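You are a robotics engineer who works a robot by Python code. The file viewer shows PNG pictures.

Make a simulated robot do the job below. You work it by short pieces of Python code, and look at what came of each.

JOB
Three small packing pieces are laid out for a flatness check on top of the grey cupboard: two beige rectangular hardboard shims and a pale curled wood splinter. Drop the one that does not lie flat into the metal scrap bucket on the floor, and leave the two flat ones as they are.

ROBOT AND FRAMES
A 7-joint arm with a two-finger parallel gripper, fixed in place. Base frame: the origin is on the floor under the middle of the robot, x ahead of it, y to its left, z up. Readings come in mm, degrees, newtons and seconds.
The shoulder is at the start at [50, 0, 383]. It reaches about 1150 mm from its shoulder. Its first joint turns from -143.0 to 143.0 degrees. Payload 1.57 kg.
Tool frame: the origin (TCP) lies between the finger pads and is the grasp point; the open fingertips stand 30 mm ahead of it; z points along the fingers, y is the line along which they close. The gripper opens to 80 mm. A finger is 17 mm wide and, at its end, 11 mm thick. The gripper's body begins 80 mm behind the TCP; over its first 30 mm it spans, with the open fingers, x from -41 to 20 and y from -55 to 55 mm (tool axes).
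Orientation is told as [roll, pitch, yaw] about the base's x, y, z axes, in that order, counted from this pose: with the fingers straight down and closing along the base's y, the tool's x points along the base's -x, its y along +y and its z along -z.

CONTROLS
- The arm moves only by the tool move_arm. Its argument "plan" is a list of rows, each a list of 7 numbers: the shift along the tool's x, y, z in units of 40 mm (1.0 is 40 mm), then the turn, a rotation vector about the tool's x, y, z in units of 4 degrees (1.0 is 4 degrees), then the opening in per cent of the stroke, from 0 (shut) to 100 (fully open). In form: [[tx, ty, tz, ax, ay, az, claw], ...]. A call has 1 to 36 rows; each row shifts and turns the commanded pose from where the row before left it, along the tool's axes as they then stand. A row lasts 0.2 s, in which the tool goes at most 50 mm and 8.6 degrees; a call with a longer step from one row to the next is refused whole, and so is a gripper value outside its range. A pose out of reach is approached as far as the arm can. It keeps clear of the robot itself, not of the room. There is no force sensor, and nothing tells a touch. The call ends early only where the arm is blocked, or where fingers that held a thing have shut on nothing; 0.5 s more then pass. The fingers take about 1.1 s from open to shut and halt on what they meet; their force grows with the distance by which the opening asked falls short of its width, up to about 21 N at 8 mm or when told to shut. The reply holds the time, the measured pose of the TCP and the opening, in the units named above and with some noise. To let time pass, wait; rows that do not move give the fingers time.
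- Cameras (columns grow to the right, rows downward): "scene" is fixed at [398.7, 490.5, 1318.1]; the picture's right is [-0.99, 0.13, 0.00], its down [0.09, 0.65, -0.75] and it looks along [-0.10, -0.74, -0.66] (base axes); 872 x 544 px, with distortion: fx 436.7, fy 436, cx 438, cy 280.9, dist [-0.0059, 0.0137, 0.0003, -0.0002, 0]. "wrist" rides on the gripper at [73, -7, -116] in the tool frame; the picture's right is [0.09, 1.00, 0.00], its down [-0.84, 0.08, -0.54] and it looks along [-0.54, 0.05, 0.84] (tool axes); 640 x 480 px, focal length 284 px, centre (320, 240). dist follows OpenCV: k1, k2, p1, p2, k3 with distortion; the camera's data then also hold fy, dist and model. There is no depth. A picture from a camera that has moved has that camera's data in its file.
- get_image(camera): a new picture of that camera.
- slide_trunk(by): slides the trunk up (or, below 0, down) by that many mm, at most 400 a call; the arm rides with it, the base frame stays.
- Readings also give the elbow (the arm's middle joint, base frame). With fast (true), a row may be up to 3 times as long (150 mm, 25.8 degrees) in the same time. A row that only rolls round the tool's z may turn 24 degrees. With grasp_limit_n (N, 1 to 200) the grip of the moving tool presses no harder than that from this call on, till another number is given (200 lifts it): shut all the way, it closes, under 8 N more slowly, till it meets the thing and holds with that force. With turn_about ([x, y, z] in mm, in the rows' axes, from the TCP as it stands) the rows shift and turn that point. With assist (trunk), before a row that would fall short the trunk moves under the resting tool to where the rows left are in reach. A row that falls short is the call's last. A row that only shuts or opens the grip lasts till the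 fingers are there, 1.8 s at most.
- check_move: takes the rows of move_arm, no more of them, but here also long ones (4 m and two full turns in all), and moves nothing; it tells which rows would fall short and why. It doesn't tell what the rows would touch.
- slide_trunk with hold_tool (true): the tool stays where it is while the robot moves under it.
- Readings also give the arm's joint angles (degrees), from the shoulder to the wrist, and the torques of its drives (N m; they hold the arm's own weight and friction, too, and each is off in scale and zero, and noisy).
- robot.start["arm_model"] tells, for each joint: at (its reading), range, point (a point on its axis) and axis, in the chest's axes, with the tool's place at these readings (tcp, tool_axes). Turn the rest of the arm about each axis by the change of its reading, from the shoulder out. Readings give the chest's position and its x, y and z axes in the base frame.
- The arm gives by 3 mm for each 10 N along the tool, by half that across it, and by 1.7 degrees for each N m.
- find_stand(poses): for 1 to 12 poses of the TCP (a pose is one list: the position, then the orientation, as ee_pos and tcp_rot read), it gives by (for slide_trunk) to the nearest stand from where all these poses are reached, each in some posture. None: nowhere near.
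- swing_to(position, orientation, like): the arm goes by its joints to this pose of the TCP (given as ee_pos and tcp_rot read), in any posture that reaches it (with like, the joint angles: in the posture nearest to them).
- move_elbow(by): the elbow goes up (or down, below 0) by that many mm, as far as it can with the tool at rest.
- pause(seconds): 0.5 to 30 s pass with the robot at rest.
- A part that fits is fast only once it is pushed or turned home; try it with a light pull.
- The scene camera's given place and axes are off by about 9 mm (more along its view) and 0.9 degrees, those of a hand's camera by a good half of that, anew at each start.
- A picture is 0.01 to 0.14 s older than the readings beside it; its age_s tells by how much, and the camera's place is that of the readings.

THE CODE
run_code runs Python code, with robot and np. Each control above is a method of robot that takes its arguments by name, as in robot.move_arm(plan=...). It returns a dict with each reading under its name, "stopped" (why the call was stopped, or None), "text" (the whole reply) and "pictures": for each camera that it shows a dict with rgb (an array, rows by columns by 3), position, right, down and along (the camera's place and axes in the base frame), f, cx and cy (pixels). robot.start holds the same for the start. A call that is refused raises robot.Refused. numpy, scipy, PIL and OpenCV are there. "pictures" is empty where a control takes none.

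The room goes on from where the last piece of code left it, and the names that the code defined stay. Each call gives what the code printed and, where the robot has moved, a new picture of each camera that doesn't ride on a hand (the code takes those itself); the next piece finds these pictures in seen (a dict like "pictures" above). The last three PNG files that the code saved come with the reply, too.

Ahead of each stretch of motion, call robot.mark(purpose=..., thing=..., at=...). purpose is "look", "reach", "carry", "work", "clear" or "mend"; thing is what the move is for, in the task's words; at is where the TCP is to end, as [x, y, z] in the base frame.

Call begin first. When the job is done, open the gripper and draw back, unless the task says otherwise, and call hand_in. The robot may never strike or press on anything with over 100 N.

Request:
begin()

```text
The code runs in /workdir/runs/start0.
t: 0.0
ee_pos: [533.6, -44.8, 736.9]
tcp_rot: [0.0, 0.1, 0.1]
finger_gap: 80.0
joint angles: [23.1, 6.6, -8.5, 10.3, 17.9, 38.9, -8.8]
joint torques: [-0.37, -14.9, 3.69, -4.95, 0.02, -0.09, 0.05]
elbow: [298.6, -9.4, 963.1]
trunk travel left (down, up): [-103.0, 107.0]
chest position: [0.6, 0.4, 466.9]
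chest axes: [[1.0, 0.0, -0.0015], [0.0, 1.0, -0.0008], [0.0015, 0.0008, 1.0]]
at 0 s; pictures: scene
```

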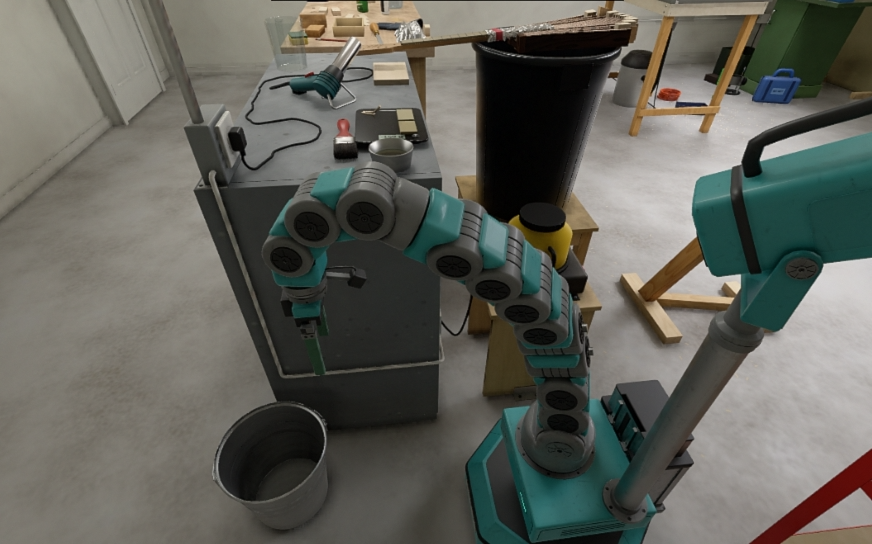

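```python
import numpy as np, cv2
from PIL import Image
s=robot.start
print({k:v for k,v in s.items() if k not in('pictures',)})
p=s['pictures']['scene']
print({k:v for k,v in p.items() if k!='rgb'})
im=Image.fromarray(p['rgb'])
im.crop((320,70,460,190)).resize((1120,960),Image.BICUBIC).save('z.png')
r=robot.get_image(camera='wrist')
w=r['pictures']['wrist']
print({k:v for k,v in w.items() if k!='rgb'})
Image.fromarray(w['rgb']).save('w.png')
im.resize((1744,1088),Image.BICUBIC).save('s.png')
```

```text
{'stopped': None, 'text': 't: 0.0\nee_pos: [533.6, -44.8, 736.9]\ntcp_rot: [0.0, 0.1, 0.1]\nfinger_gap: 80.0\njoint angles: [23.1, 6.6, -8.5, 10.3, 17.9, 38.9, -8.8]\njoint torques: [-0.37, -14.9, 3.69, -4.95, 0.02, -0.09, 0.05]\nelbow: [298.6, -9.4, 963.1]\ntrunk travel left (down, up): [-103.0, 107.0]\nchest position: [0.6, 0.4, 466.9]\nchest axes: [[1.0, 0.0, -0.0015], [0.0, 1.0, -0.0008], [0.0015, 0.0008, 1.0]]', 't': 0.0, 'ee_pos': [533.6, -44.8, 736.9], 'tcp_rot': [0.0, 0.1, 0.1], 'finger_gap': 80.0, 'joint angles': [23.1, 6.6, -8.5, 10.3, 17.9, 38.9, -8.8], 'joint torques': [-0.37, -14.9, 3.69, -4.95, 0.02, -0.09, 0.05], 'elbow': [298.6, -9.4, 963.1], 'trunk travel left (down, up)': [-103.0, 107.0], 'chest position': [0.6, 0.4, 466.9], 'chest axes': [[1.0, 0.0, -0.0015], [0.0, 1.0, -0.0008], [0.0015, 0.0008, 1.0]], 'arm_model': {'at': [23.1, 6.61, -8.49, 10.33, 17.93, 38.94, -8.83], 'range': [[-141.0, 141.0], [-24.0, 37.0], [-36.0, 36.0], [-17.0, 37.0], [-164.0, 164.0], [-39.0, 39.0], [-172.0, 172.0]], 'point': [[49.4, -0.3, -84.7], [71.9, -10.2, 141.9], [120.5, -19.6, 276.6], [297.8, -9.1, 495.8], [361.2, -19.1, 528.4], [531.2, -45.6, 486.1], [531.3, -45.5, 426.1]], 'axis': [[0.0015, 0.0008, -1.0], [1.1768, 2.7595, 0.0039], [1.7315, -0.7374, -0.6769], [1.1375, 3.6754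, -1.0944], [0.8811, -0.1379, 0.4525], [0.4625, 2.9641, 0.003], [0.0018, 0.0007, -1.0]], 'slides': [False, False, False, False, False, False, False], 'tcp': [531.6, -45.4, 271.1], 'tool_axes': [[-1.0, 0.0007, -0.0018], [0.0007, 1.0, 0.0007], [0.0018, 0.0007, -1.0]]}}
{'position': array([ 398.7,  490.5, 1318.1]), 'right': array([-0.9914,  0.1312,  0.    ]), 'down': array([ 0.0866,  0.6544, -0.7512]), 'along': array([-0.0985, -0.7447, -0.6601]), 'f': 436.7, 'cx': 438.0, 'cy': 280.9, 'fy': 436.0, 'dist': array([-0.0059,  0.0137,  0.0003, -0.0002,  0.    ]), 'model': 'radial', 'age_s': 0.089}
{'position': array([460.7, -50.8, 852.9]), 'right': array([-9.130e-02,  9.958e-01,  8.000e-04]), 'down': array([0.8381, 0.0764, 0.5402]), 'along': array([ 0.5378,  0.0499, -0.8415]), 'f': 284.2, 'cx': 320.0, 'cy': 240.0, 'age_s': 0.09}
at 0 s; pictures: z.png, w.png, s.png
```

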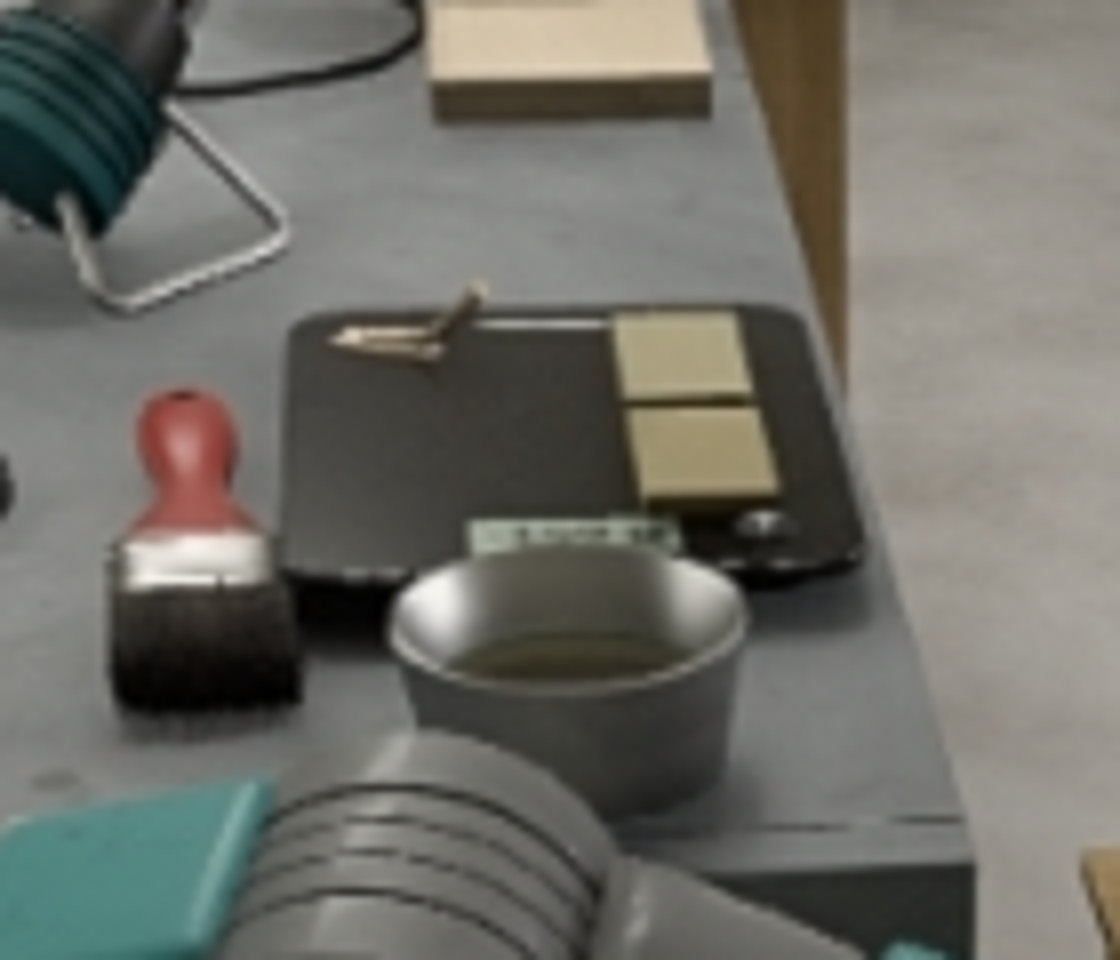

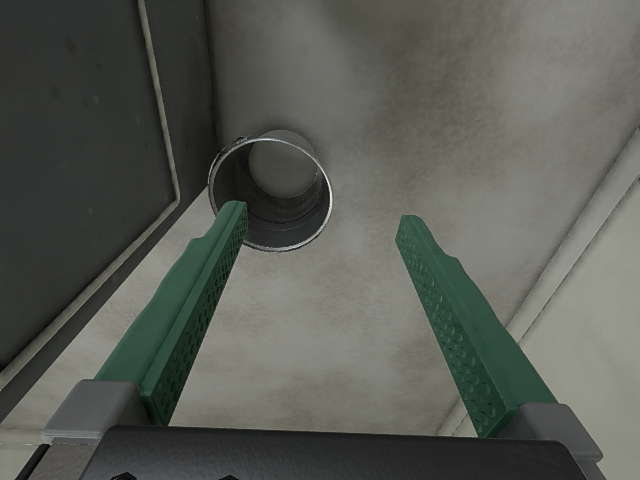

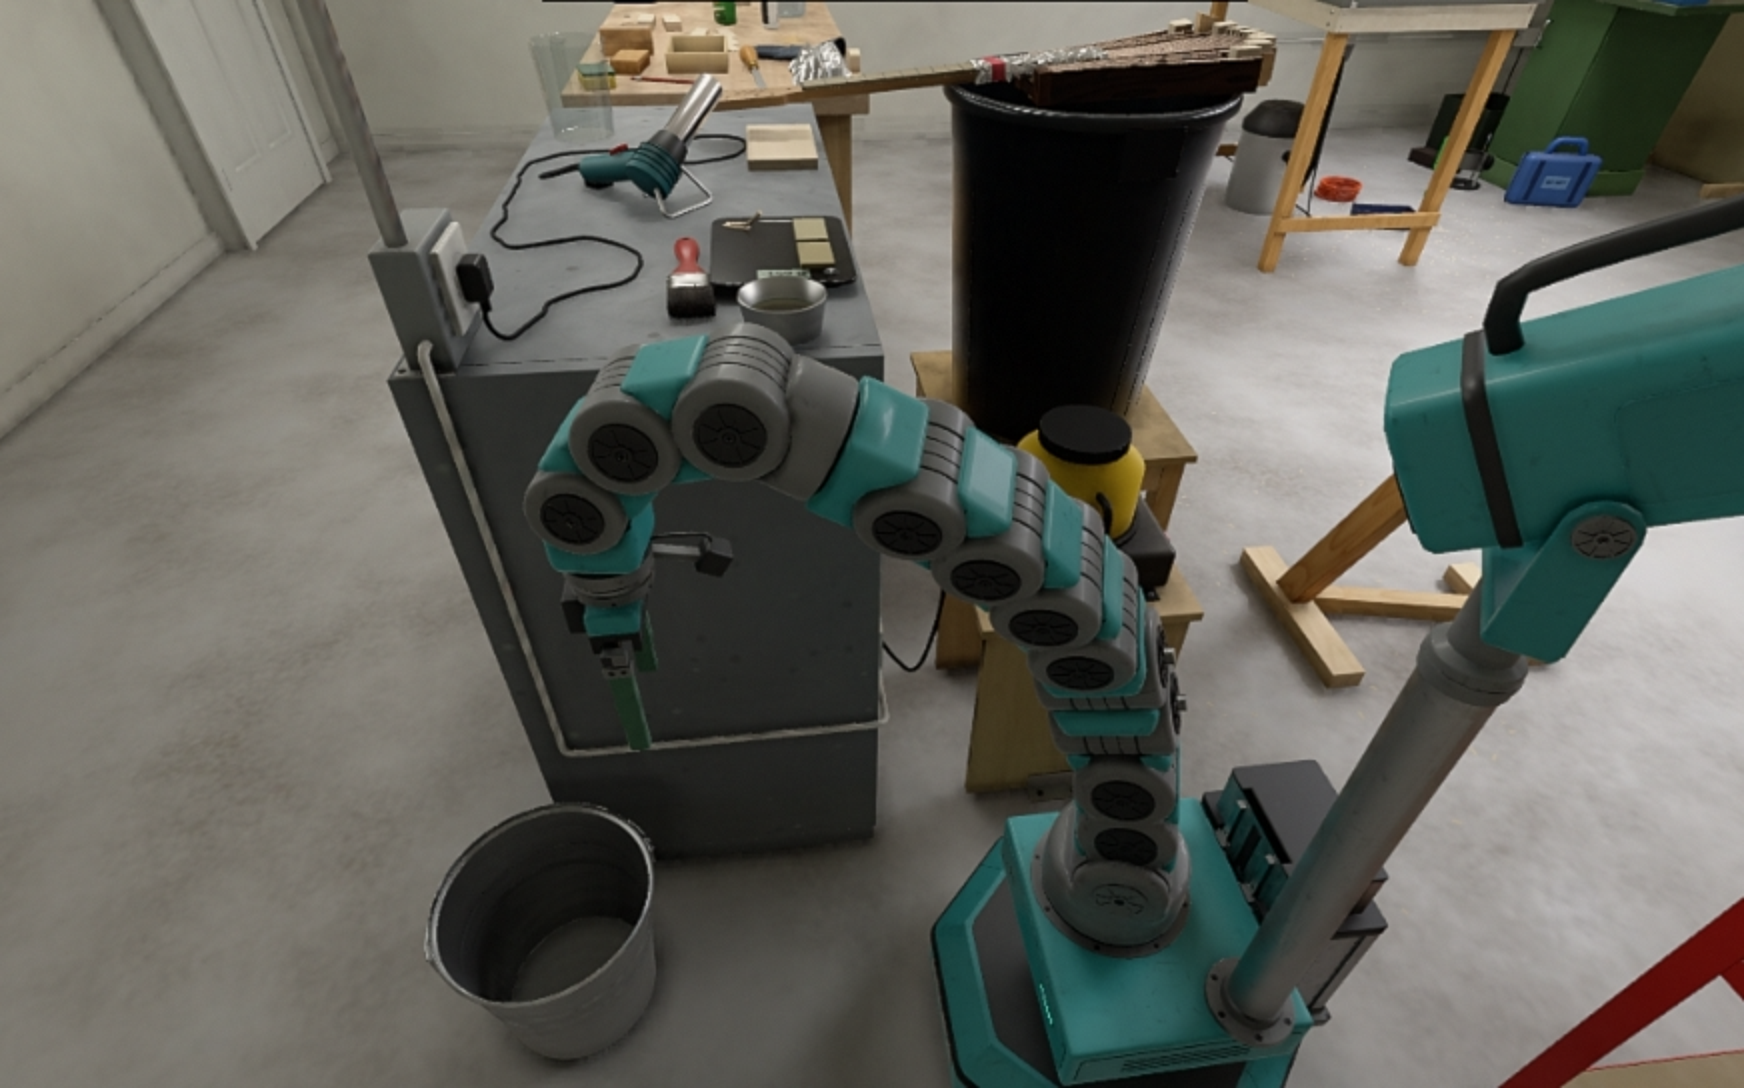

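```python
def ray(p,u,v):
    K=np.array([[p['f'],0,p['cx']],[0,p.get('fy',p['f']),p['cy']],[0,0,1.]])
    d=np.array(p.get('dist',np.zeros(5)),float)
    x,y=cv2.undistortPoints(np.array([[[u,v]]],float),K,d)[0,0]
    r=np.array(p['right'])*x+np.array(p['down'])*y+np.array(p['along'])
    return np.array(p['position'],float),r/np.linalg.norm(r)
def onz(p,u,v,z):
    o,d=ray(p,u,v); return o+d*(z-o[2])/d[2]
def proj(p,X):
    q=np.array(X,float)-p['position']
    c=np.array([q@p['right'],q@p['down'],q@p['along']])
    K=np.array([[p['f'],0,p['cx']],[0,p.get('fy',p['f']),p['cy']],[0,0,1.]])
    d=np.array(p.get('dist',np.zeros(5)),float)
    return cv2.projectPoints(c[None],np.zeros(3),np.zeros(3),K,d)[0].ravel()
def tri(*obs):
    A=np.zeros((3,3));b=np.zeros(3)
    rs=[ray(*o) for o in obs]
    for o,d in rs:
        M=np.eye(3)-np.outer(d,d);A+=M;b+=M@o
    X=np.linalg.solve(A,b)
    return X,[round(float(np.linalg.norm(np.cross(X-o,d))),1) for o,d in rs]
np.set_printoptions(precision=1,suppress=True)
S0=p;W0=w
c=onz(S0,437,417,0);print('cup floor corner',c, onz(S0,328,429,0))
for z in range(700,1000,25): print(z,onz(S0,441.5,178,z),onz(S0,194,189,z),onz(S0,372,112,z))
print('bucket')
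for z in (200,250,280,300,330):
    print(z,[onz(S0,*q,z) for q in [(215,470),(327,435),(290,401),(260,502)]],[onz(W0,*q,z) for q in [(209,190),(332,196),(268,137),(275,251)]])
print(onz(S0,286,485,0),onz(W0,281,166,0))
print(proj(S0,[533.6,-44.8+45,707]),proj(S0,[533.6,-44.8-45,707]))
```

```text
cup floor corner [ 296.7 -306.1   -0. ] [ 658.9 -309.4    0. ]
700 [ 236.2 -659.6  700. ] [ 937.4 -687.5  700. ] [  428.6 -1216.    700. ]
725 [ 242.8 -613.   725. ] [ 915.7 -639.9  725. ] [  427.4 -1147.    725. ]
750 [ 249.3 -566.5  750. ] [ 893.9 -592.2  750. ] [  426.2 -1077.9   750. ]
775 [ 255.9 -520.   775. ] [ 872.1 -544.6  775. ] [  425.  -1008.9   775. ]
800 [ 262.5 -473.5  800. ] [ 850.3 -496.9  800. ] [ 423.8 -939.9  800. ]
825 [ 269.1 -427.   825. ] [ 828.5 -449.3  825. ] [ 422.5 -870.9  825. ]
850 [ 275.6 -380.5  850. ] [ 806.7 -401.6  850. ] [ 421.3 -801.8  850. ]
875 [ 282.2 -333.9  875. ] [ 784.9 -354.   875. ] [ 420.1 -732.8  875. ]
900 [ 288.8 -287.4  900. ] [ 763.1 -306.3  900. ] [ 418.9 -663.8  900. ]
925 [ 295.4 -240.9  925. ] [ 741.3 -258.7  925. ] [ 417.7 -594.8  925. ]
950 [ 301.9 -194.4  950. ] [ 719.5 -211.   950. ] [ 416.5 -525.8  950. ]
975 [ 308.5 -147.9  975. ] [ 697.8 -163.4  975. ] [ 415.3 -456.7  975. ]
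bucket
200 [array([ 903.4, -108.6,  200. ]), array([ 621.1, -169.9,  200. ]), array([ 735.8, -294.7,  200. ]), array([773.9, -10.7, 200. ])] [array([ 757.6, -296.4,  200. ]), array([746. ,   5.7, 200. ]), array([ 618.5, -151.5,  200. ]), array([ 925.8, -134.2,  200. ])]
250 [array([880.8, -81.8, 250. ]), array([ 611.2, -140.4,  250. ]), array([ 720.7, -259.6,  250. ]), array([757.1,  11.7, 250. ])] [array([ 734.9, -277.6,  250. ]), array([724.1,   1.4, 250. ]), array([ 606.4, -143.8,  250. ]), array([ 890.2, -127.8,  250. ])]
280 [array([867.3, -65.7, 280. ]), array([ 605.2, -122.6,  280. ]), array([ 711.7, -238.5,  280. ]), array([747. ,  25.2, 280. ])] [array([ 721.2, -266.3,  280. ]), array([711. ,  -1.2, 280. ]), array([ 599.2, -139.2,  280. ]), array([ 868.8, -124. ,  280. ])]
300 [array([858.3, -55. , 300. ]), array([ 601.2, -110.8,  300. ]), array([ 705.7, -224.5,  300. ]), array([740.3,  34.2, 300. ])] [array([ 712.1, -258.8,  300. ]), array([702.3,  -2.9, 300. ]), array([ 594.3, -136.1,  300. ]), array([ 854.6, -121.4,  300. ])]
330 [array([844.7, -38.9, 330. ]), array([595.3, -93.1, 330. ]), array([ 696.6, -203.4,  330. ]), array([730.3,  47.6, 330. ])] [array([ 698.5, -247.5,  330. ]), array([689.2,  -5.5, 330. ]), array([ 587.1, -131.4,  330. ]), array([ 833.2, -117.6,  330. ])]
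[ 772.7 -140.2    0. ] [ 749.1 -143.4    0. ]
[323.5 367.4] [326.6 329.1]
at 0 s; pictures: none, as the robot has not moved
```

```python
from scipy.spatial.transform import Rotation as Rot
R0=np.diag([-1.,1,-1])
def Rof(rpy): return Rot.from_euler('xyz',rpy,degrees=True).as_matrix()@R0
def rpyof(R): return Rot.from_matrix(R@R0.T).as_euler('xyz',degrees=True)
for poses in ([[418,-610,945,0,0,0]],[[418,-610,1030,0,0,0]],[[418,-610,1080,0,0,0]],[[418,-560,1050,0,0,0]],[[735,-135,400,0,0,0]],[[735,-135,330,0,0,0]],[[418,-610,945,0,0,0],[418,-610,1030,0,0,0],[735,-135,400,0,0,0]]):
    try:
        r=robot.find_stand(poses=poses);print(poses,r['text'])
    except Exception as e: print(poses,e)
im.crop((380,0,680,260)).resize((1200,1040),Image.BICUBIC).save('z.png')
for q in [(484,396),(470,333),(578,280)]: print(q,onz(S0,*q,0))
```

```text
[[418, -610, 945, 0, 0, 0]] by: None
[[418, -610, 1030, 0, 0, 0]] by: None
[[418, -610, 1080, 0, 0, 0]] by: None
[[418, -560, 1050, 0, 0, 0]] by: None
[[735, -135, 400, 0, 0, 0]] by: 0.0
[[735, -135, 330, 0, 0, 0]] by: 0.0
[[418, -610, 945, 0, 0, 0], [418, -610, 1030, 0, 0, 0], [735, -135, 400, 0, 0, 0]] by: None
(484, 396) [ 122.2 -366.4    0. ]
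(470, 333) [ 116.  -664.2    0. ]
(578, 280) [-435.4 -918.6    0. ]
at 0 s; pictures: scene, z.png
```

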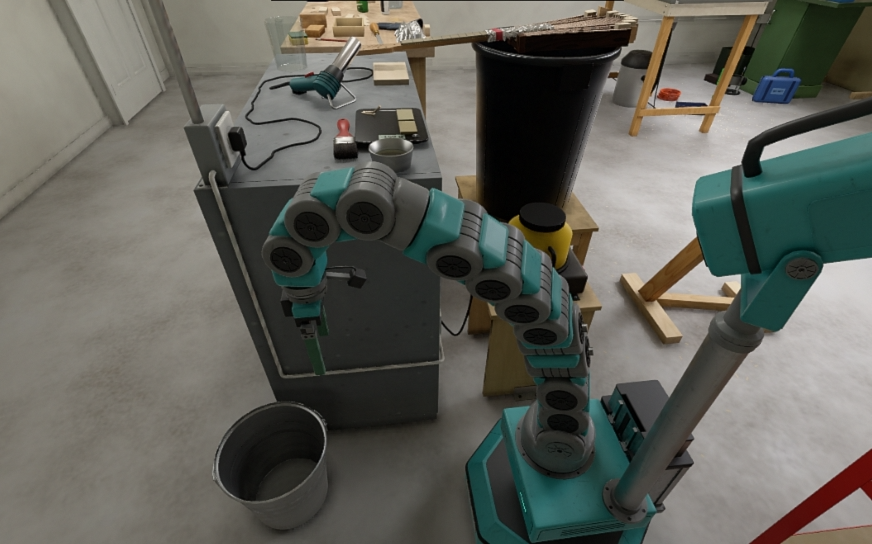

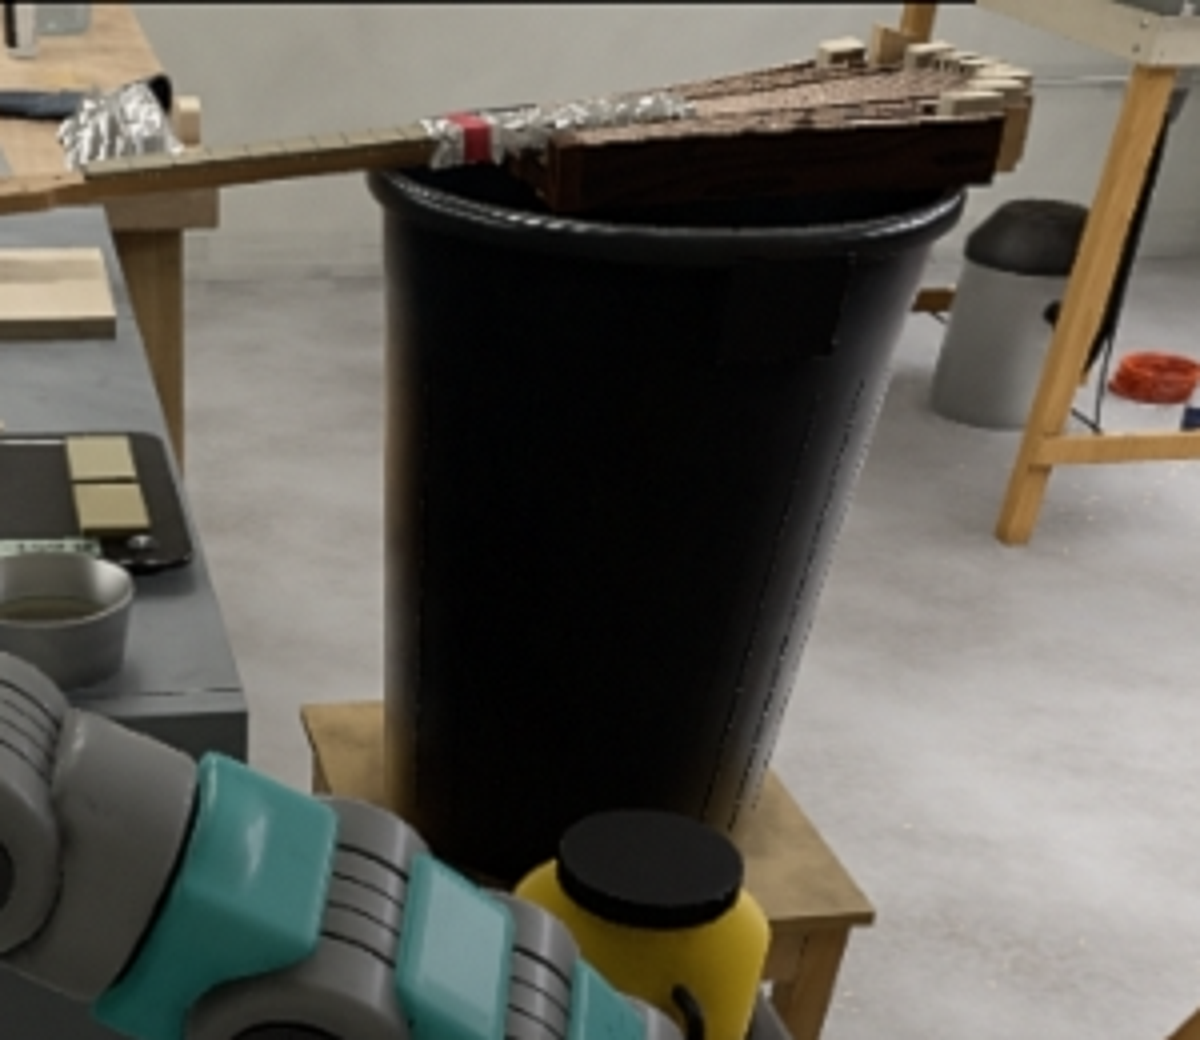

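```python
import time
for q in [(361.3,112.5),(375,114.4),(375,111.5),(380,105.6),(356,109),(421,108),(428,141),(355,143)]: print(q,onz(S0,q[0]-.5,q[1]-.5,920))
def fs(P,rpy):
    r=robot.find_stand(poses=[list(map(float,P))+list(map(float,rpy))]);return r.get('by')
t=time.time()
for yaw in (0,-20,-40,-60,-90):
    print('yaw',yaw,[(pt,fs([418,-610,945],[0,-pt,yaw])) for pt in (10,20,30,40,50,60)],time.time()-t)
print(Rof([0,-30,-60]))
```

```text
(361.3, 112.5) [ 445.4 -612.2  920. ]
(375, 114.4) [ 412.1 -595.   920. ]
(375, 111.5) [ 411.7 -614.6  920. ]
(380, 105.6) [ 398.1 -654.3  920. ]
(356, 109) [ 458.6 -638.1  920. ]
(421, 108) [ 295.9 -623.6  920. ]
(428, 141) [ 301.  -422.6  920. ]
(355, 143) [ 458.8 -433.   920. ]
yaw 0 [(10, None), (20, None), (30, None), (40, None), (50, None), (60, None)] 0.7560052871704102
yaw -20 [(10, None), (20, None), (30, None), (40, None), (50, 100.0), (60, 100.0)] 1.465099573135376
yaw -40 [(10, None), (20, None), (30, None), (40, 100.0), (50, 100.0), (60, 100.0)] 2.1514387130737305
yaw -60 [(10, None), (20, None), (30, None), (40, 100.0), (50, 100.0), (60, 100.0)] 2.86449933052063
yaw -90 [(10, None), (20, None), (30, None), (40, None), (50, 100.0), (60, 100.0)] 3.5996179580688477
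[[-0.4  0.9  0.3]
 [ 0.8  0.5 -0.4]
 [-0.5  0.  -0.9]]
at 0 s; pictures: scene
```

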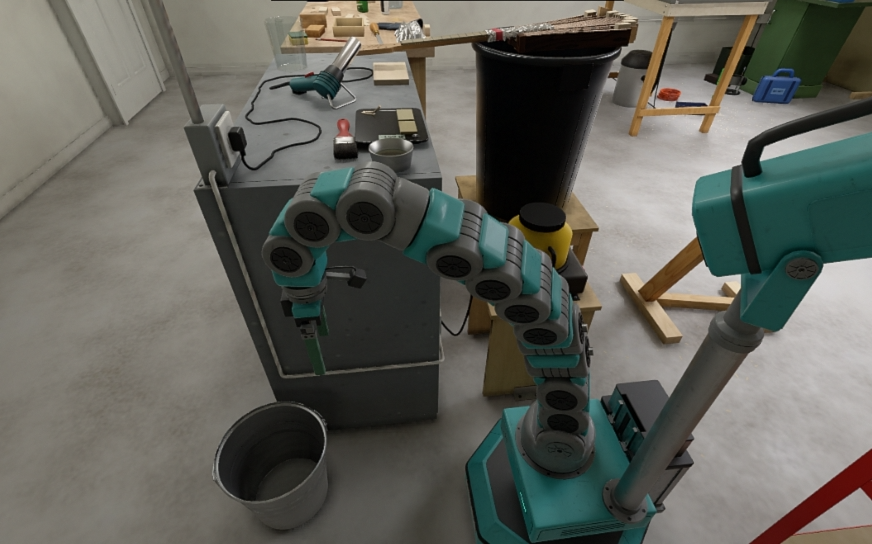

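```python
fr=[robot.get_image(camera='scene')['pictures']['scene']['rgb'].astype(float) for _ in range(12)]
SA=np.mean(fr,0)
ima=Image.fromarray(SA.clip(0,255).astype(np.uint8))
ima.crop((350,95,400,125)).resize((1250,750),Image.LANCZOS).save('z.png')
def Rt(az,tilt,roll):
    return Rof([0,-tilt,az])@Rot.from_euler('z',roll,degrees=True).as_matrix()
for P in ([425,-605,935],[425,-570,945],[400,-560,1000],[380,-520,1030]):
  print(P)
  for az in (-20,-40,-60,-80,-100):
    out=[]
    for roll in (0,180):
        m=None
        for tl in range(20,75,5):
            if fs(P,rpyof(Rt(az,tl,roll))) is not None: m=tl;break
        out.append(m)
    print('  az',az,out)
```

```text
[425, -605, 935]
  az -20 [45, 45]
  az -40 [40, 40]
  az -60 [40, 40]
  az -80 [40, 40]
  az -100 [50, 50]
[425, -570, 945]
  az -20 [40, 40]
  az -40 [35, 35]
  az -60 [35, 35]
  az -80 [40, 40]
  az -100 [45, 45]
[400, -560, 1000]
  az -20 [50, 50]
  az -40 [45, 45]
  az -60 [40, 40]
  az -80 [45, 45]
  az -100 [50, 50]
[380, -520, 1030]
  az -20 [50, 50]
  az -40 [40, 40]
  az -60 [40, 40]
  az -80 [45, 45]
  az -100 [50, 50]
at 0 s; pictures: scene, z.png
```

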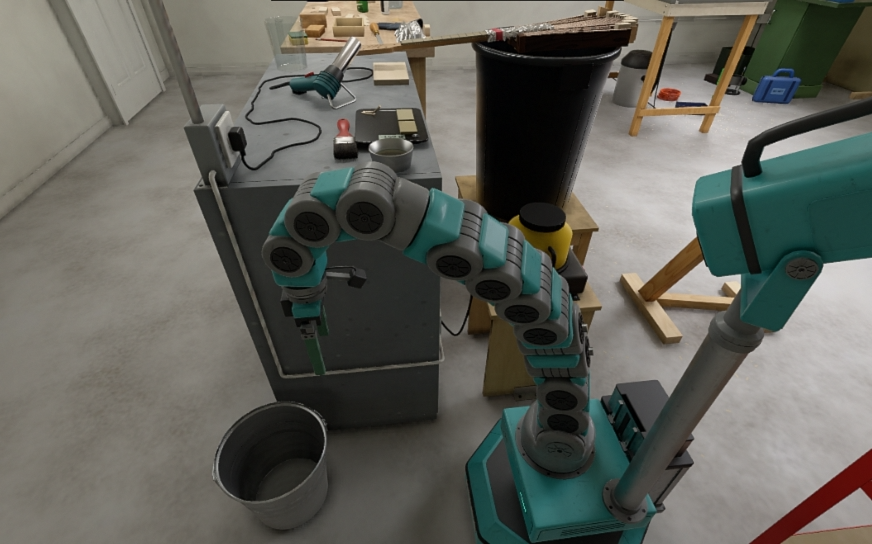

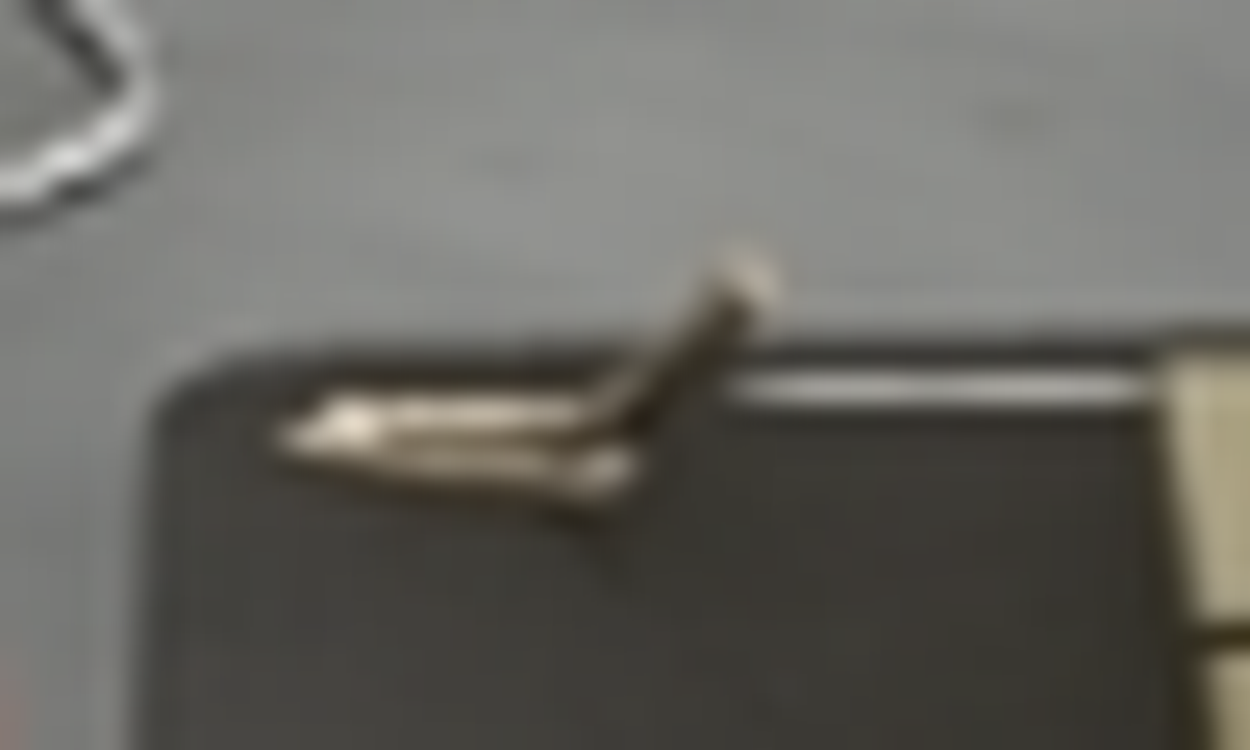

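```python
from scipy.optimize import least_squares
am=s['arm_model']
def rot(ax,a): return Rot.from_euler(ax,a,degrees=True).as_matrix()
def fk(q,L,base=np.array([49.4,-0.3,-84.7]),Rb=np.eye(3)):
    P=base.copy();R=Rb@rot('z',-q[0]);pts=[P.copy()];key=[P.copy()];Rs=[R]
    def go(l):
        nonlocal P
        P=P+R[:,2]*l;pts.append(P.copy());Rs.append(R)
    for i in range(3): go(L[0] if i==0 else L[1]);R=R@rot('y',q[1])
    key.append(P.copy())
    for i in range(2): go(L[2] if i==0 else L[3]);R=R@rot('x',q[2])
    key.append(P.copy())
    for i in range(4): go(L[4] if i==0 else L[5]);R=R@rot('y',q[3])
    key.append(P.copy())
    go(L[6]);R=R@rot('z',q[4]);key.append(P.copy())
    for i in range(3): go(L[7] if i==0 else L[8]);R=R@rot('y',q[5])
    key.append(P.copy())
    go(L[9]);R=R@rot('z',q[6]);key.append(P.copy())
    go(L[10]);key.append(P.copy())
    return P,R,np.array(pts),np.array(key)
Rb=Rot.from_rotvec([0.0008,-0.0015,0]).as_matrix()
tg=np.array(am['point']+[am['tcp']])
sol=least_squares(lambda L:np.r_[(fk(am['at'],L,Rb=Rb)[3]-tg).ravel(),0.002*(L-72)],np.full(11,72.))
L=sol.x;print(L,np.abs(sol.fun).max())
with np.printoptions(precision=3): print(fk(am['at'],L,Rb=Rb)[1].T)
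```

```text
[ 84.6  72.2  71.5  72.4  71.6  72.1  72.   63.1  72.   60.  155. ] 0.1659992180668782
[[-1.     0.001 -0.002]
 [ 0.001  1.     0.001]
 [ 0.002  0.001 -1.   ]]
at 0 s; pictures: none, as the robot has not moved
```

```python
from scipy.spatial.transform import Slerp, RotationSpline
from scipy.interpolate import CubicSpline, PchipInterpolator
L=np.array([84.7,72,72,72,72,72,72,63,72,60,155.])
rng=np.array(am['range'])
def FK(q,cz): return fk(q,L,base=np.array([50,0,cz-84.7]))
def IK(P,R,q0,cz,wreg=0.02):
    wt=np.array([1,3,2,4,1,3,1.])
    def f(q):
        p_,r_,_,_=FK(q,cz)
        return np.r_[p_-P,5*np.degrees(Rot.from_matrix(r_@R.T).as_rotvec()),wreg*wt*(q-q0)]
    so=least_squares(f,np.clip(q0,rng[:,0]+1e-3,rng[:,1]-1e-3),bounds=(rng[:,0],rng[:,1]))
    return so.x,np.linalg.norm(so.fun[:6])
def path(P0,R_0,wps,step=35.,astep=6.,ease=True,nmin=2):
    Ps=np.array([P0]+[w_[0] for w_ in wps],float);Rs=Rot.from_matrix([R_0]+[w_[1] for w_ in wps])
    d=[max(np.linalg.norm(Ps[i+1]-Ps[i])/step,np.degrees((Rs[i].inv()*Rs[i+1]).magnitude())/astep,1e-3) for i in range(len(wps))]
    T=np.r_[0,np.cumsum(d)]
    cs=PchipInterpolator(T,Ps);sl=Slerp(T,Rs)
    n=max(nmin,int(np.ceil(T[-1]))+(2 if ease else 0))
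    v=np.ones(n)
    if ease and n>=4: v[0]=v[-1]=.35;v[1]=v[-2]=.75
    tt=np.minimum(np.cumsum(v)/v.sum()*T[-1],T[-1])
    return [(cs(t_),sl(t_).as_matrix()) for t_ in tt]
def rows(P0,R_0,poses,claw):
    out=[];P=np.array(P0,float);R=R_0
    cl=np.broadcast_to(claw,len(poses))
    for (p_,r_),c_ in zip(poses,cl):
        out.append([*map(float,R.T@(p_-P)/40),*map(float,np.degrees(Rot.from_matrix(R.T@r_).as_rotvec())/4),float(c_)])
        P,R=p_,r_
    return out
def boxd(X,lo,hi): return np.linalg.norm(np.maximum(np.maximum(np.array(lo)-X,X-np.array(hi)),0),axis=-1)
def sim(poses,q,cz,every=1):
    for i,(p_,r_) in enumerate(poses):
        q,e=IK(p_,r_,q,cz);pts=FK(q,cz)[2]
        cam=p_+r_@[73,-7,-116]
        if i%every==0 or i==len(poses)-1: print(i,p_,q,round(e,1),'arm-cup',boxd(pts[:-1],[285,-1400,0],[775,-300,900]).min().round(),'tip',boxd(p_+30*r_[:,2],[285,-1400,0],[775,-300,900]).round(),'cam',cam)
    return q,pts
P0=np.array(s['ee_pos'])+[0,0,105];Rs0=Rof(s['tcp_rot'])
ps=path(P0,Rs0,[([490,-215,990],Rt(-18,30,0)),([400,-470,1030],Rt(-35,45,0)),([385,-590,985],Rt(-25,50,0)),([420,-605,940],Rt(-25,48,0))])
q,pts=sim(ps,np.array(am['at']),572);print(pts)
for y in (-600,-700,-800,-900):
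    o=[]
    for px in [(472,44),(622,48),(560,60),(485,40),(400,45),(350,52)]:
        a,d=ray(S0,*px);o.append(a+d*(y-a[1])/d[1])
    print(np.array(o).round().tolist())
```

```text
0 [532.  -52.7 852.3] [23.7  6.4 -8.2 10.1 17.6 38.9 -8.8] 0.0 arm-cup 270.0 tip 247.0 cam [456.  -58.1 966.4]
1 [528.4 -69.9 874.2] [25.2  5.9 -7.5  9.8 16.9 38.8 -8.8] 0.0 arm-cup 266.0 tip 230.0 cam [445.7 -71.6 983.8]
2 [522.9 -93.8 902.1] [27.2  5.3 -6.6  9.5 16.  38.5 -8.9] 0.0 arm-cup 262.0 tip 205.0 cam [ 432.   -90.2 1004.9]
3 [ 516.7 -118.5  927.8] [29.2  4.8 -5.7  9.2 15.1 38.  -9. ] 0.0 arm-cup 261.0 tip 180.0 cam [ 418.5 -109.3 1023.2]
4 [ 510.  -144.1  950.5] [31.3  4.2 -4.7  9.1 14.4 37.2 -9.4] 0.0 arm-cup 259.0 tip 155.0 cam [ 405.2 -129.1 1037.9]
5 [ 502.7 -170.5  969.5] [33.3  3.7 -3.8  9.4 13.8 36.1 -9.9] 0.0 arm-cup 258.0 tip 133.0 cam [ 392.3 -149.6 1048.2]
6 [ 495.  -197.8  983.8] [ 35.3   3.   -2.8  10.1  13.2  34.5 -10.6] 0.0 arm-cup 253.0 tip 114.0 cam [ 379.9 -170.8 1053.5]
7 [ 486.7 -225.9  993.2] [ 37.3   2.6  -2.   10.6  12.5  33.2 -11.5] 0.0 arm-cup 247.0 tip 96.0 cam [ 368.9 -193.1 1055.6]
8 [ 476.2 -255.6 1001. ] [ 39.4   2.7  -1.1  10.5  11.4  32.8 -12.7] 0.0 arm-cup 243.0 tip 85.0 cam [ 358.  -217.6 1059.5]
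9 [ 463.9 -286.7 1008.3] [ 41.5   2.8  -0.2  10.3  10.4  32.4 -13.9] 0.0 arm-cup 241.0 tip 84.0 cam [ 345.6 -243.4 1062.7]
10 [ 450.6 -318.8 1014.8] [ 43.5   3.    0.7  10.    9.4  32.  -15.3] 0.0 arm-cup 241.0 tip 91.0 cam [ 332.5 -270.4 1065. ]
11 [ 437.2 -351.6 1020.3] [ 45.6   3.4   1.7   9.7   8.5  31.5 -16.6] 0.0 arm-cup 242.0 tip 97.0 cam [ 319.5 -298.2 1066.3]
12 [ 424.4 -384.7 1024.8] [ 47.4   3.9   2.6   9.2   7.8  31.1 -17.8] 0.0 arm-cup 243.0 tip 102.0 cam [ 307.4 -326.3 1066.5]
13 [ 413.  -417.8 1027.9] [ 49.1   4.5   3.5   8.6   7.3  30.7 -18.8] 0.0 arm-cup 243.0 tip 106.0 cam [ 297.2 -354.5 1065.4]
14 [ 404.  -450.5 1029.7] [ 50.6   5.3   4.2   8.    7.   30.2 -19.6] 0.0 arm-cup 241.0 tip 108.0 cam [ 289.5 -382.4 1062.8]
15 [ 397.8 -483.3 1029.3] [ 51.8   6.5   5.2   6.9   7.8  30.2 -22. ] 0.0 arm-cup 238.0 tip 108.0 cam [ 282.8 -414.3 1058.4]
16 [ 392.3 -520.6 1021.7] [ 53.3   8.4   6.6   5.   11.1  31.  -27.3] 0.0 arm-cup 228.0 tip 101.0 cam [ 273.7 -456.7 1047.7]
17 [ 387.8 -556.8 1008.2] [ 55.4  10.4   7.6   3.2  15.5  31.8 -32.3] 0.0 arm-cup 202.0 tip 88.0 cam [ 265.8 -498.2 1031.1]
18 [ 385.2 -583.8  991.5] [ 56.9  11.9   8.4   2.3  19.5  32.  -36.8] 0.0 arm-cup 185.0 tip 72.0 cam [ 260.3 -530.7 1011.3]
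19 [ 391.4 -597.5  971.6] [ 56.6  12.5   8.9   2.5  20.   31.5 -38.9] 0.0 arm-cup 173.0 tip 52.0 cam [ 265.6 -546.6  992. ]
20 [ 410.  -603.8  950.6] [ 55.1  12.8   8.9   3.1  18.7  30.5 -39.1] 0.0 arm-cup 154.0 tip 31.0 cam [ 284.5 -553.   973. ]
21 [ 420. -605.  940.] [ 54.1  12.8   9.    3.6  17.8  29.8 -39.2] 0.0 arm-cup 144.0 tip 20.0 cam [ 294.6 -554.3  963.4]
[[  50.     0.   487.3]
 [  50.     0.   572. ]
 [  59.3  -12.9  642.2]
 [  77.5  -38.   707.2]
 [ 103.7  -74.1  763.7]
 [ 120.5 -116.3  819.6]
 [ 127.5 -163.7  873.3]
 [ 136.6 -213.8  924.2]
 [ 147.6 -266.5  972. ]
 [ 160.7 -321.6 1016.5]
 [ 175.7 -378.8 1057.6]
 [ 188.8 -428.8 1093.5]
 [ 225.9 -489.5 1105. ]
 [ 275.2 -537.5 1083.9]
 [ 315.6 -556.3 1043.7]
 [ 420.  -605.   940. ]]
[[176.0, -600.0, 1067.0], [-192.0, -600.0, 1047.0], [-41.0, -600.0, 1025.0], [146.0, -600.0, 1074.0], [341.0, -600.0, 1069.0], [453.0, -600.0, 1059.0]]
[[155.0, -700.0, 1044.0], [-246.0, -700.0, 1022.0], [-82.0, -700.0, 999.0], [123.0, -700.0, 1052.0], [335.0, -700.0, 1047.0], [458.0, -700.0, 1035.0]]
[[135.0, -800.0, 1020.0], [-300.0, -800.0, 997.0], [-122.0, -800.0, 972.0], [100.0, -800.0, 1029.0], [330.0, -800.0, 1024.0], [463.0, -800.0, 1011.0]]
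[[114.0, -900.0, 997.0], [-354.0, -900.0, 972.0], [-162.0, -900.0, 945.0], [76.0, -900.0, 1007.0], [325.0, -900.0, 1001.0], [468.0, -900.0, 987.0]]
at 0 s; pictures: none, as the robot has not moved
```

```python
cur=s
def pose(): return np.array(cur['ee_pos']),Rof(cur['tcp_rot'])
def go(wps,claw,check=True,dry=False,step=35.,astep=6.,ease=True,**kw):
    global cur
    P,R=pose();ps=path(P,R,wps,step=step,astep=astep,ease=ease)
    if isinstance(claw,tuple): claw=np.linspace(claw[0],claw[1],len(ps)+1)[1:]
    pl=rows(P,R,ps,claw)
    if check:
        c=robot.check_move(plan=pl);print('check:',c['text'])
    if dry: return ps,pl,c
    cur=robot.move_arm(plan=pl,**kw);print(cur['text']);return cur
def snap(cam='wrist',n=6):
    ps_=[robot.get_image(camera=cam)['pictures'][cam] for _ in range(n)]
    o=dict(ps_[-1]);o['rgb']=np.mean([x['rgb'].astype(float) for x in ps_],0).round().astype(np.uint8)
    for k in ('position','right','down','along'): o[k]=np.mean([x[k] for x in ps_],0)
    return o
robot.mark(purpose='reach',thing='curled wood splinter',at=[420,-605,940])
cur=robot.slide_trunk(by=103);print(cur['text'])
wp1=[([490,-215,990],Rt(-18,30,0)),([400,-470,1030],Rt(-35,45,0))]
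ps,pl,c=go(wp1,100,dry=True);print({k:v for k,v in c.items() if k!='text'})
```

```text
t: 1.8
ee_pos: [532.5, -44.5, 839.7]
tcp_rot: [-0.1, 0.2, 0.0]
finger_gap: 80.0
joint angles: [23.7, 6.6, -8.8, 10.3, 18.5, 39.0, -9.0]
joint torques: [-1.04, -15.09, 3.82, -3.98, 0.0, -0.13, 0.1]
elbow: [297.1, -5.5, 1065.5]
trunk travel left (down, up): [-206.0, 4.0]
chest position: [1.0, 0.2, 570.9]
chest axes: [[1.0, 0.0, -0.0015], [0.0, 1.0, -0.0008], [0.0015, 0.0008, 1.0]]
check: every row is in reach
{'stopped': None, 'every row is in reach': '', 'pictures': {}}
at 2 s; pictures: scene
```

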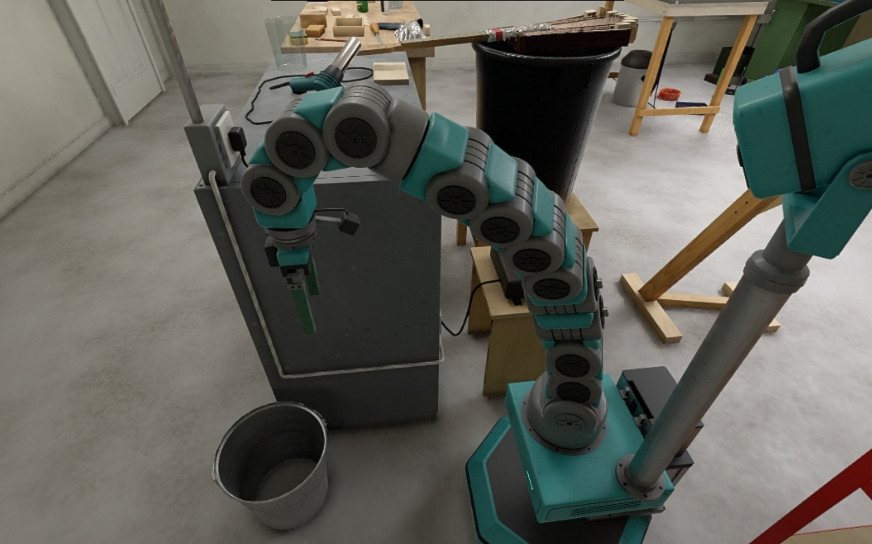

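```python
W1=snap();S1=snap('scene');C1=cur
Image.fromarray(W1['rgb']).resize((1280,960),Image.BICUBIC).save('w.png')
print('cable corner',tri((S0,282,376),(W0,178,203)))
def crop(p,box,sc,name,marks=()):
    a=np.array(Image.fromarray(p['rgb']).crop(box).resize(((box[2]-box[0])*sc,(box[3]-box[1])*sc),Image.BICUBIC))
    for X in marks:
        u,v=proj(p,X);cv2.circle(a,(int((u+.5-box[0])*sc),int((v+.5-box[1])*sc)),3,(255,0,0),-1)
    Image.fromarray(a).save(name)
P,R=pose()
crop(S1,(230,80,630,440),3,'z.png',[P+R@[0,sg*45,30] for sg in (1,-1)]+[P+R@[73,-7,-116]]+list(FK(cur['joint angles'],570.9)[2]))
```

```text
cable corner (array([ 750.3, -331.8,  282.2]), [7.2, 7.2])
at 2 s; pictures: w.png, z.png
```

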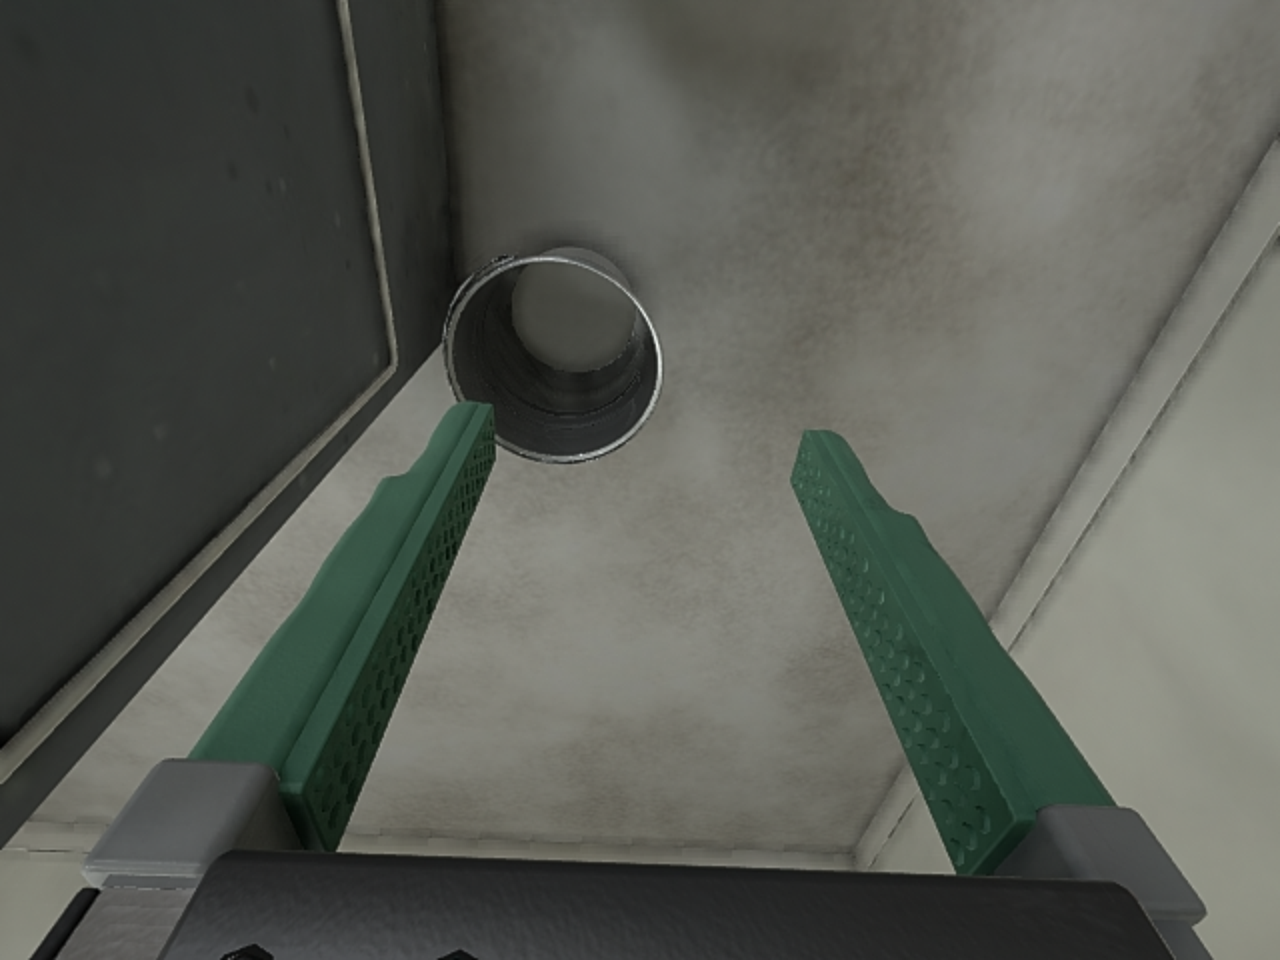

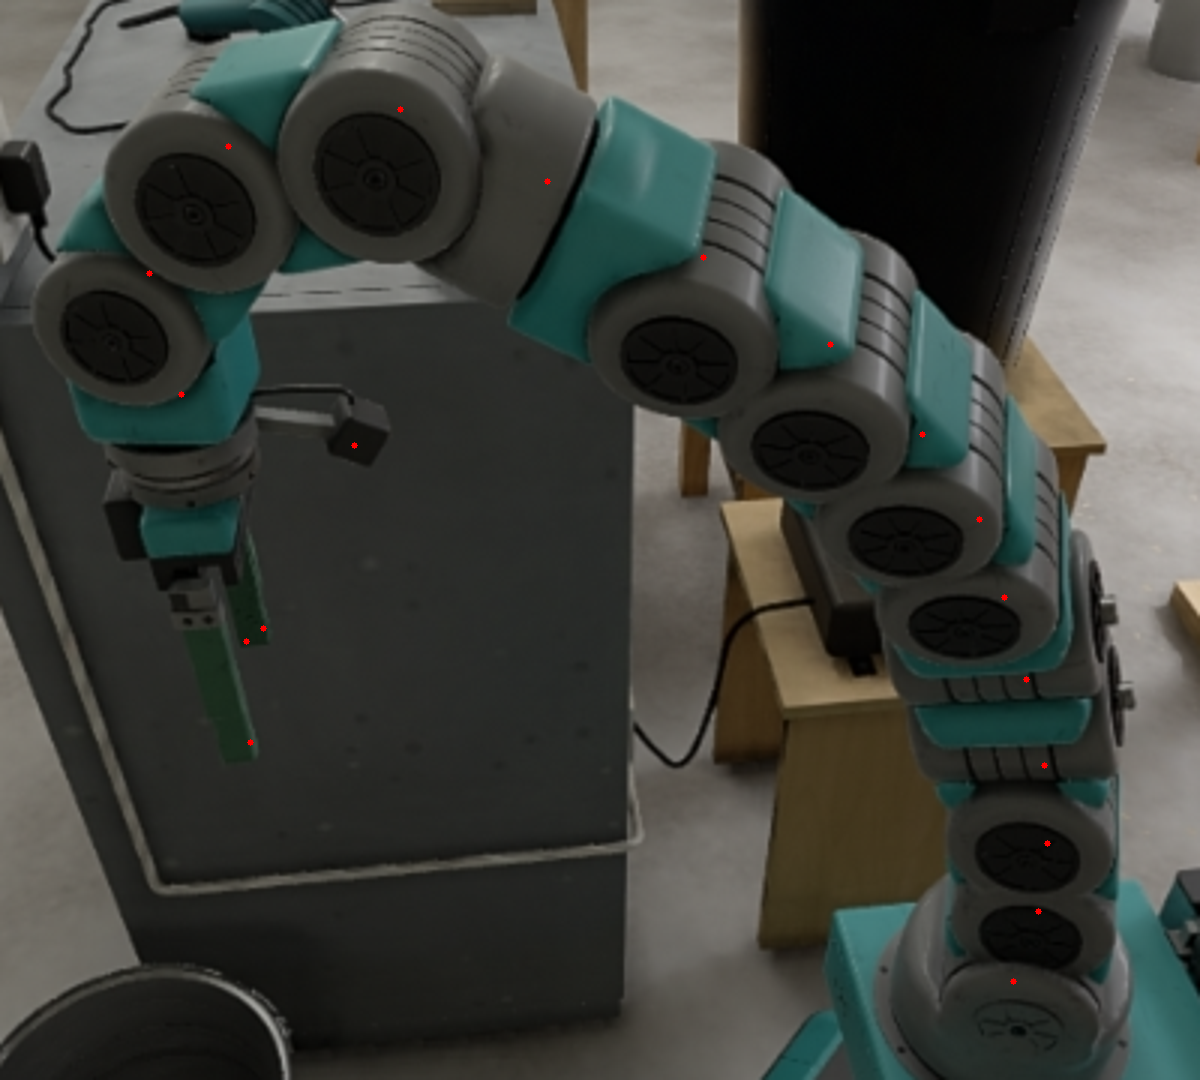

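```python
go(wp1,100,check=False)
W2=snap();S2=snap('scene');C2=cur
Image.fromarray(W2['rgb']).resize((1280,960),Image.BICUBIC).save('w.png')
```

```text
t: 6.5
ee_pos: [399.3, -470.8, 1028.6]
tcp_rot: [0.2, -44.7, -35.0]
finger_gap: 80.0
joint angles: [42.5, 5.7, 7.8, 6.9, -2.0, 30.3, -19.0]
joint torques: [-1.05, -13.33, -2.61, -4.44, 0.54, -0.6, 0.1]
elbow: [135.2, -192.2, 1094.0]
joints allow a turn about the tool's z of: [190.0, -150.0]
trunk travel left (down, up): [-206.0, 4.0]
chest position: [0.6, -0.4, 571.6]
chest axes: [[1.0, 0.0, -0.0003], [0.0, 1.0, 0.0007], [0.0003, -0.0007, 1.0]]
at 6 s; pictures: scene, w.png
```

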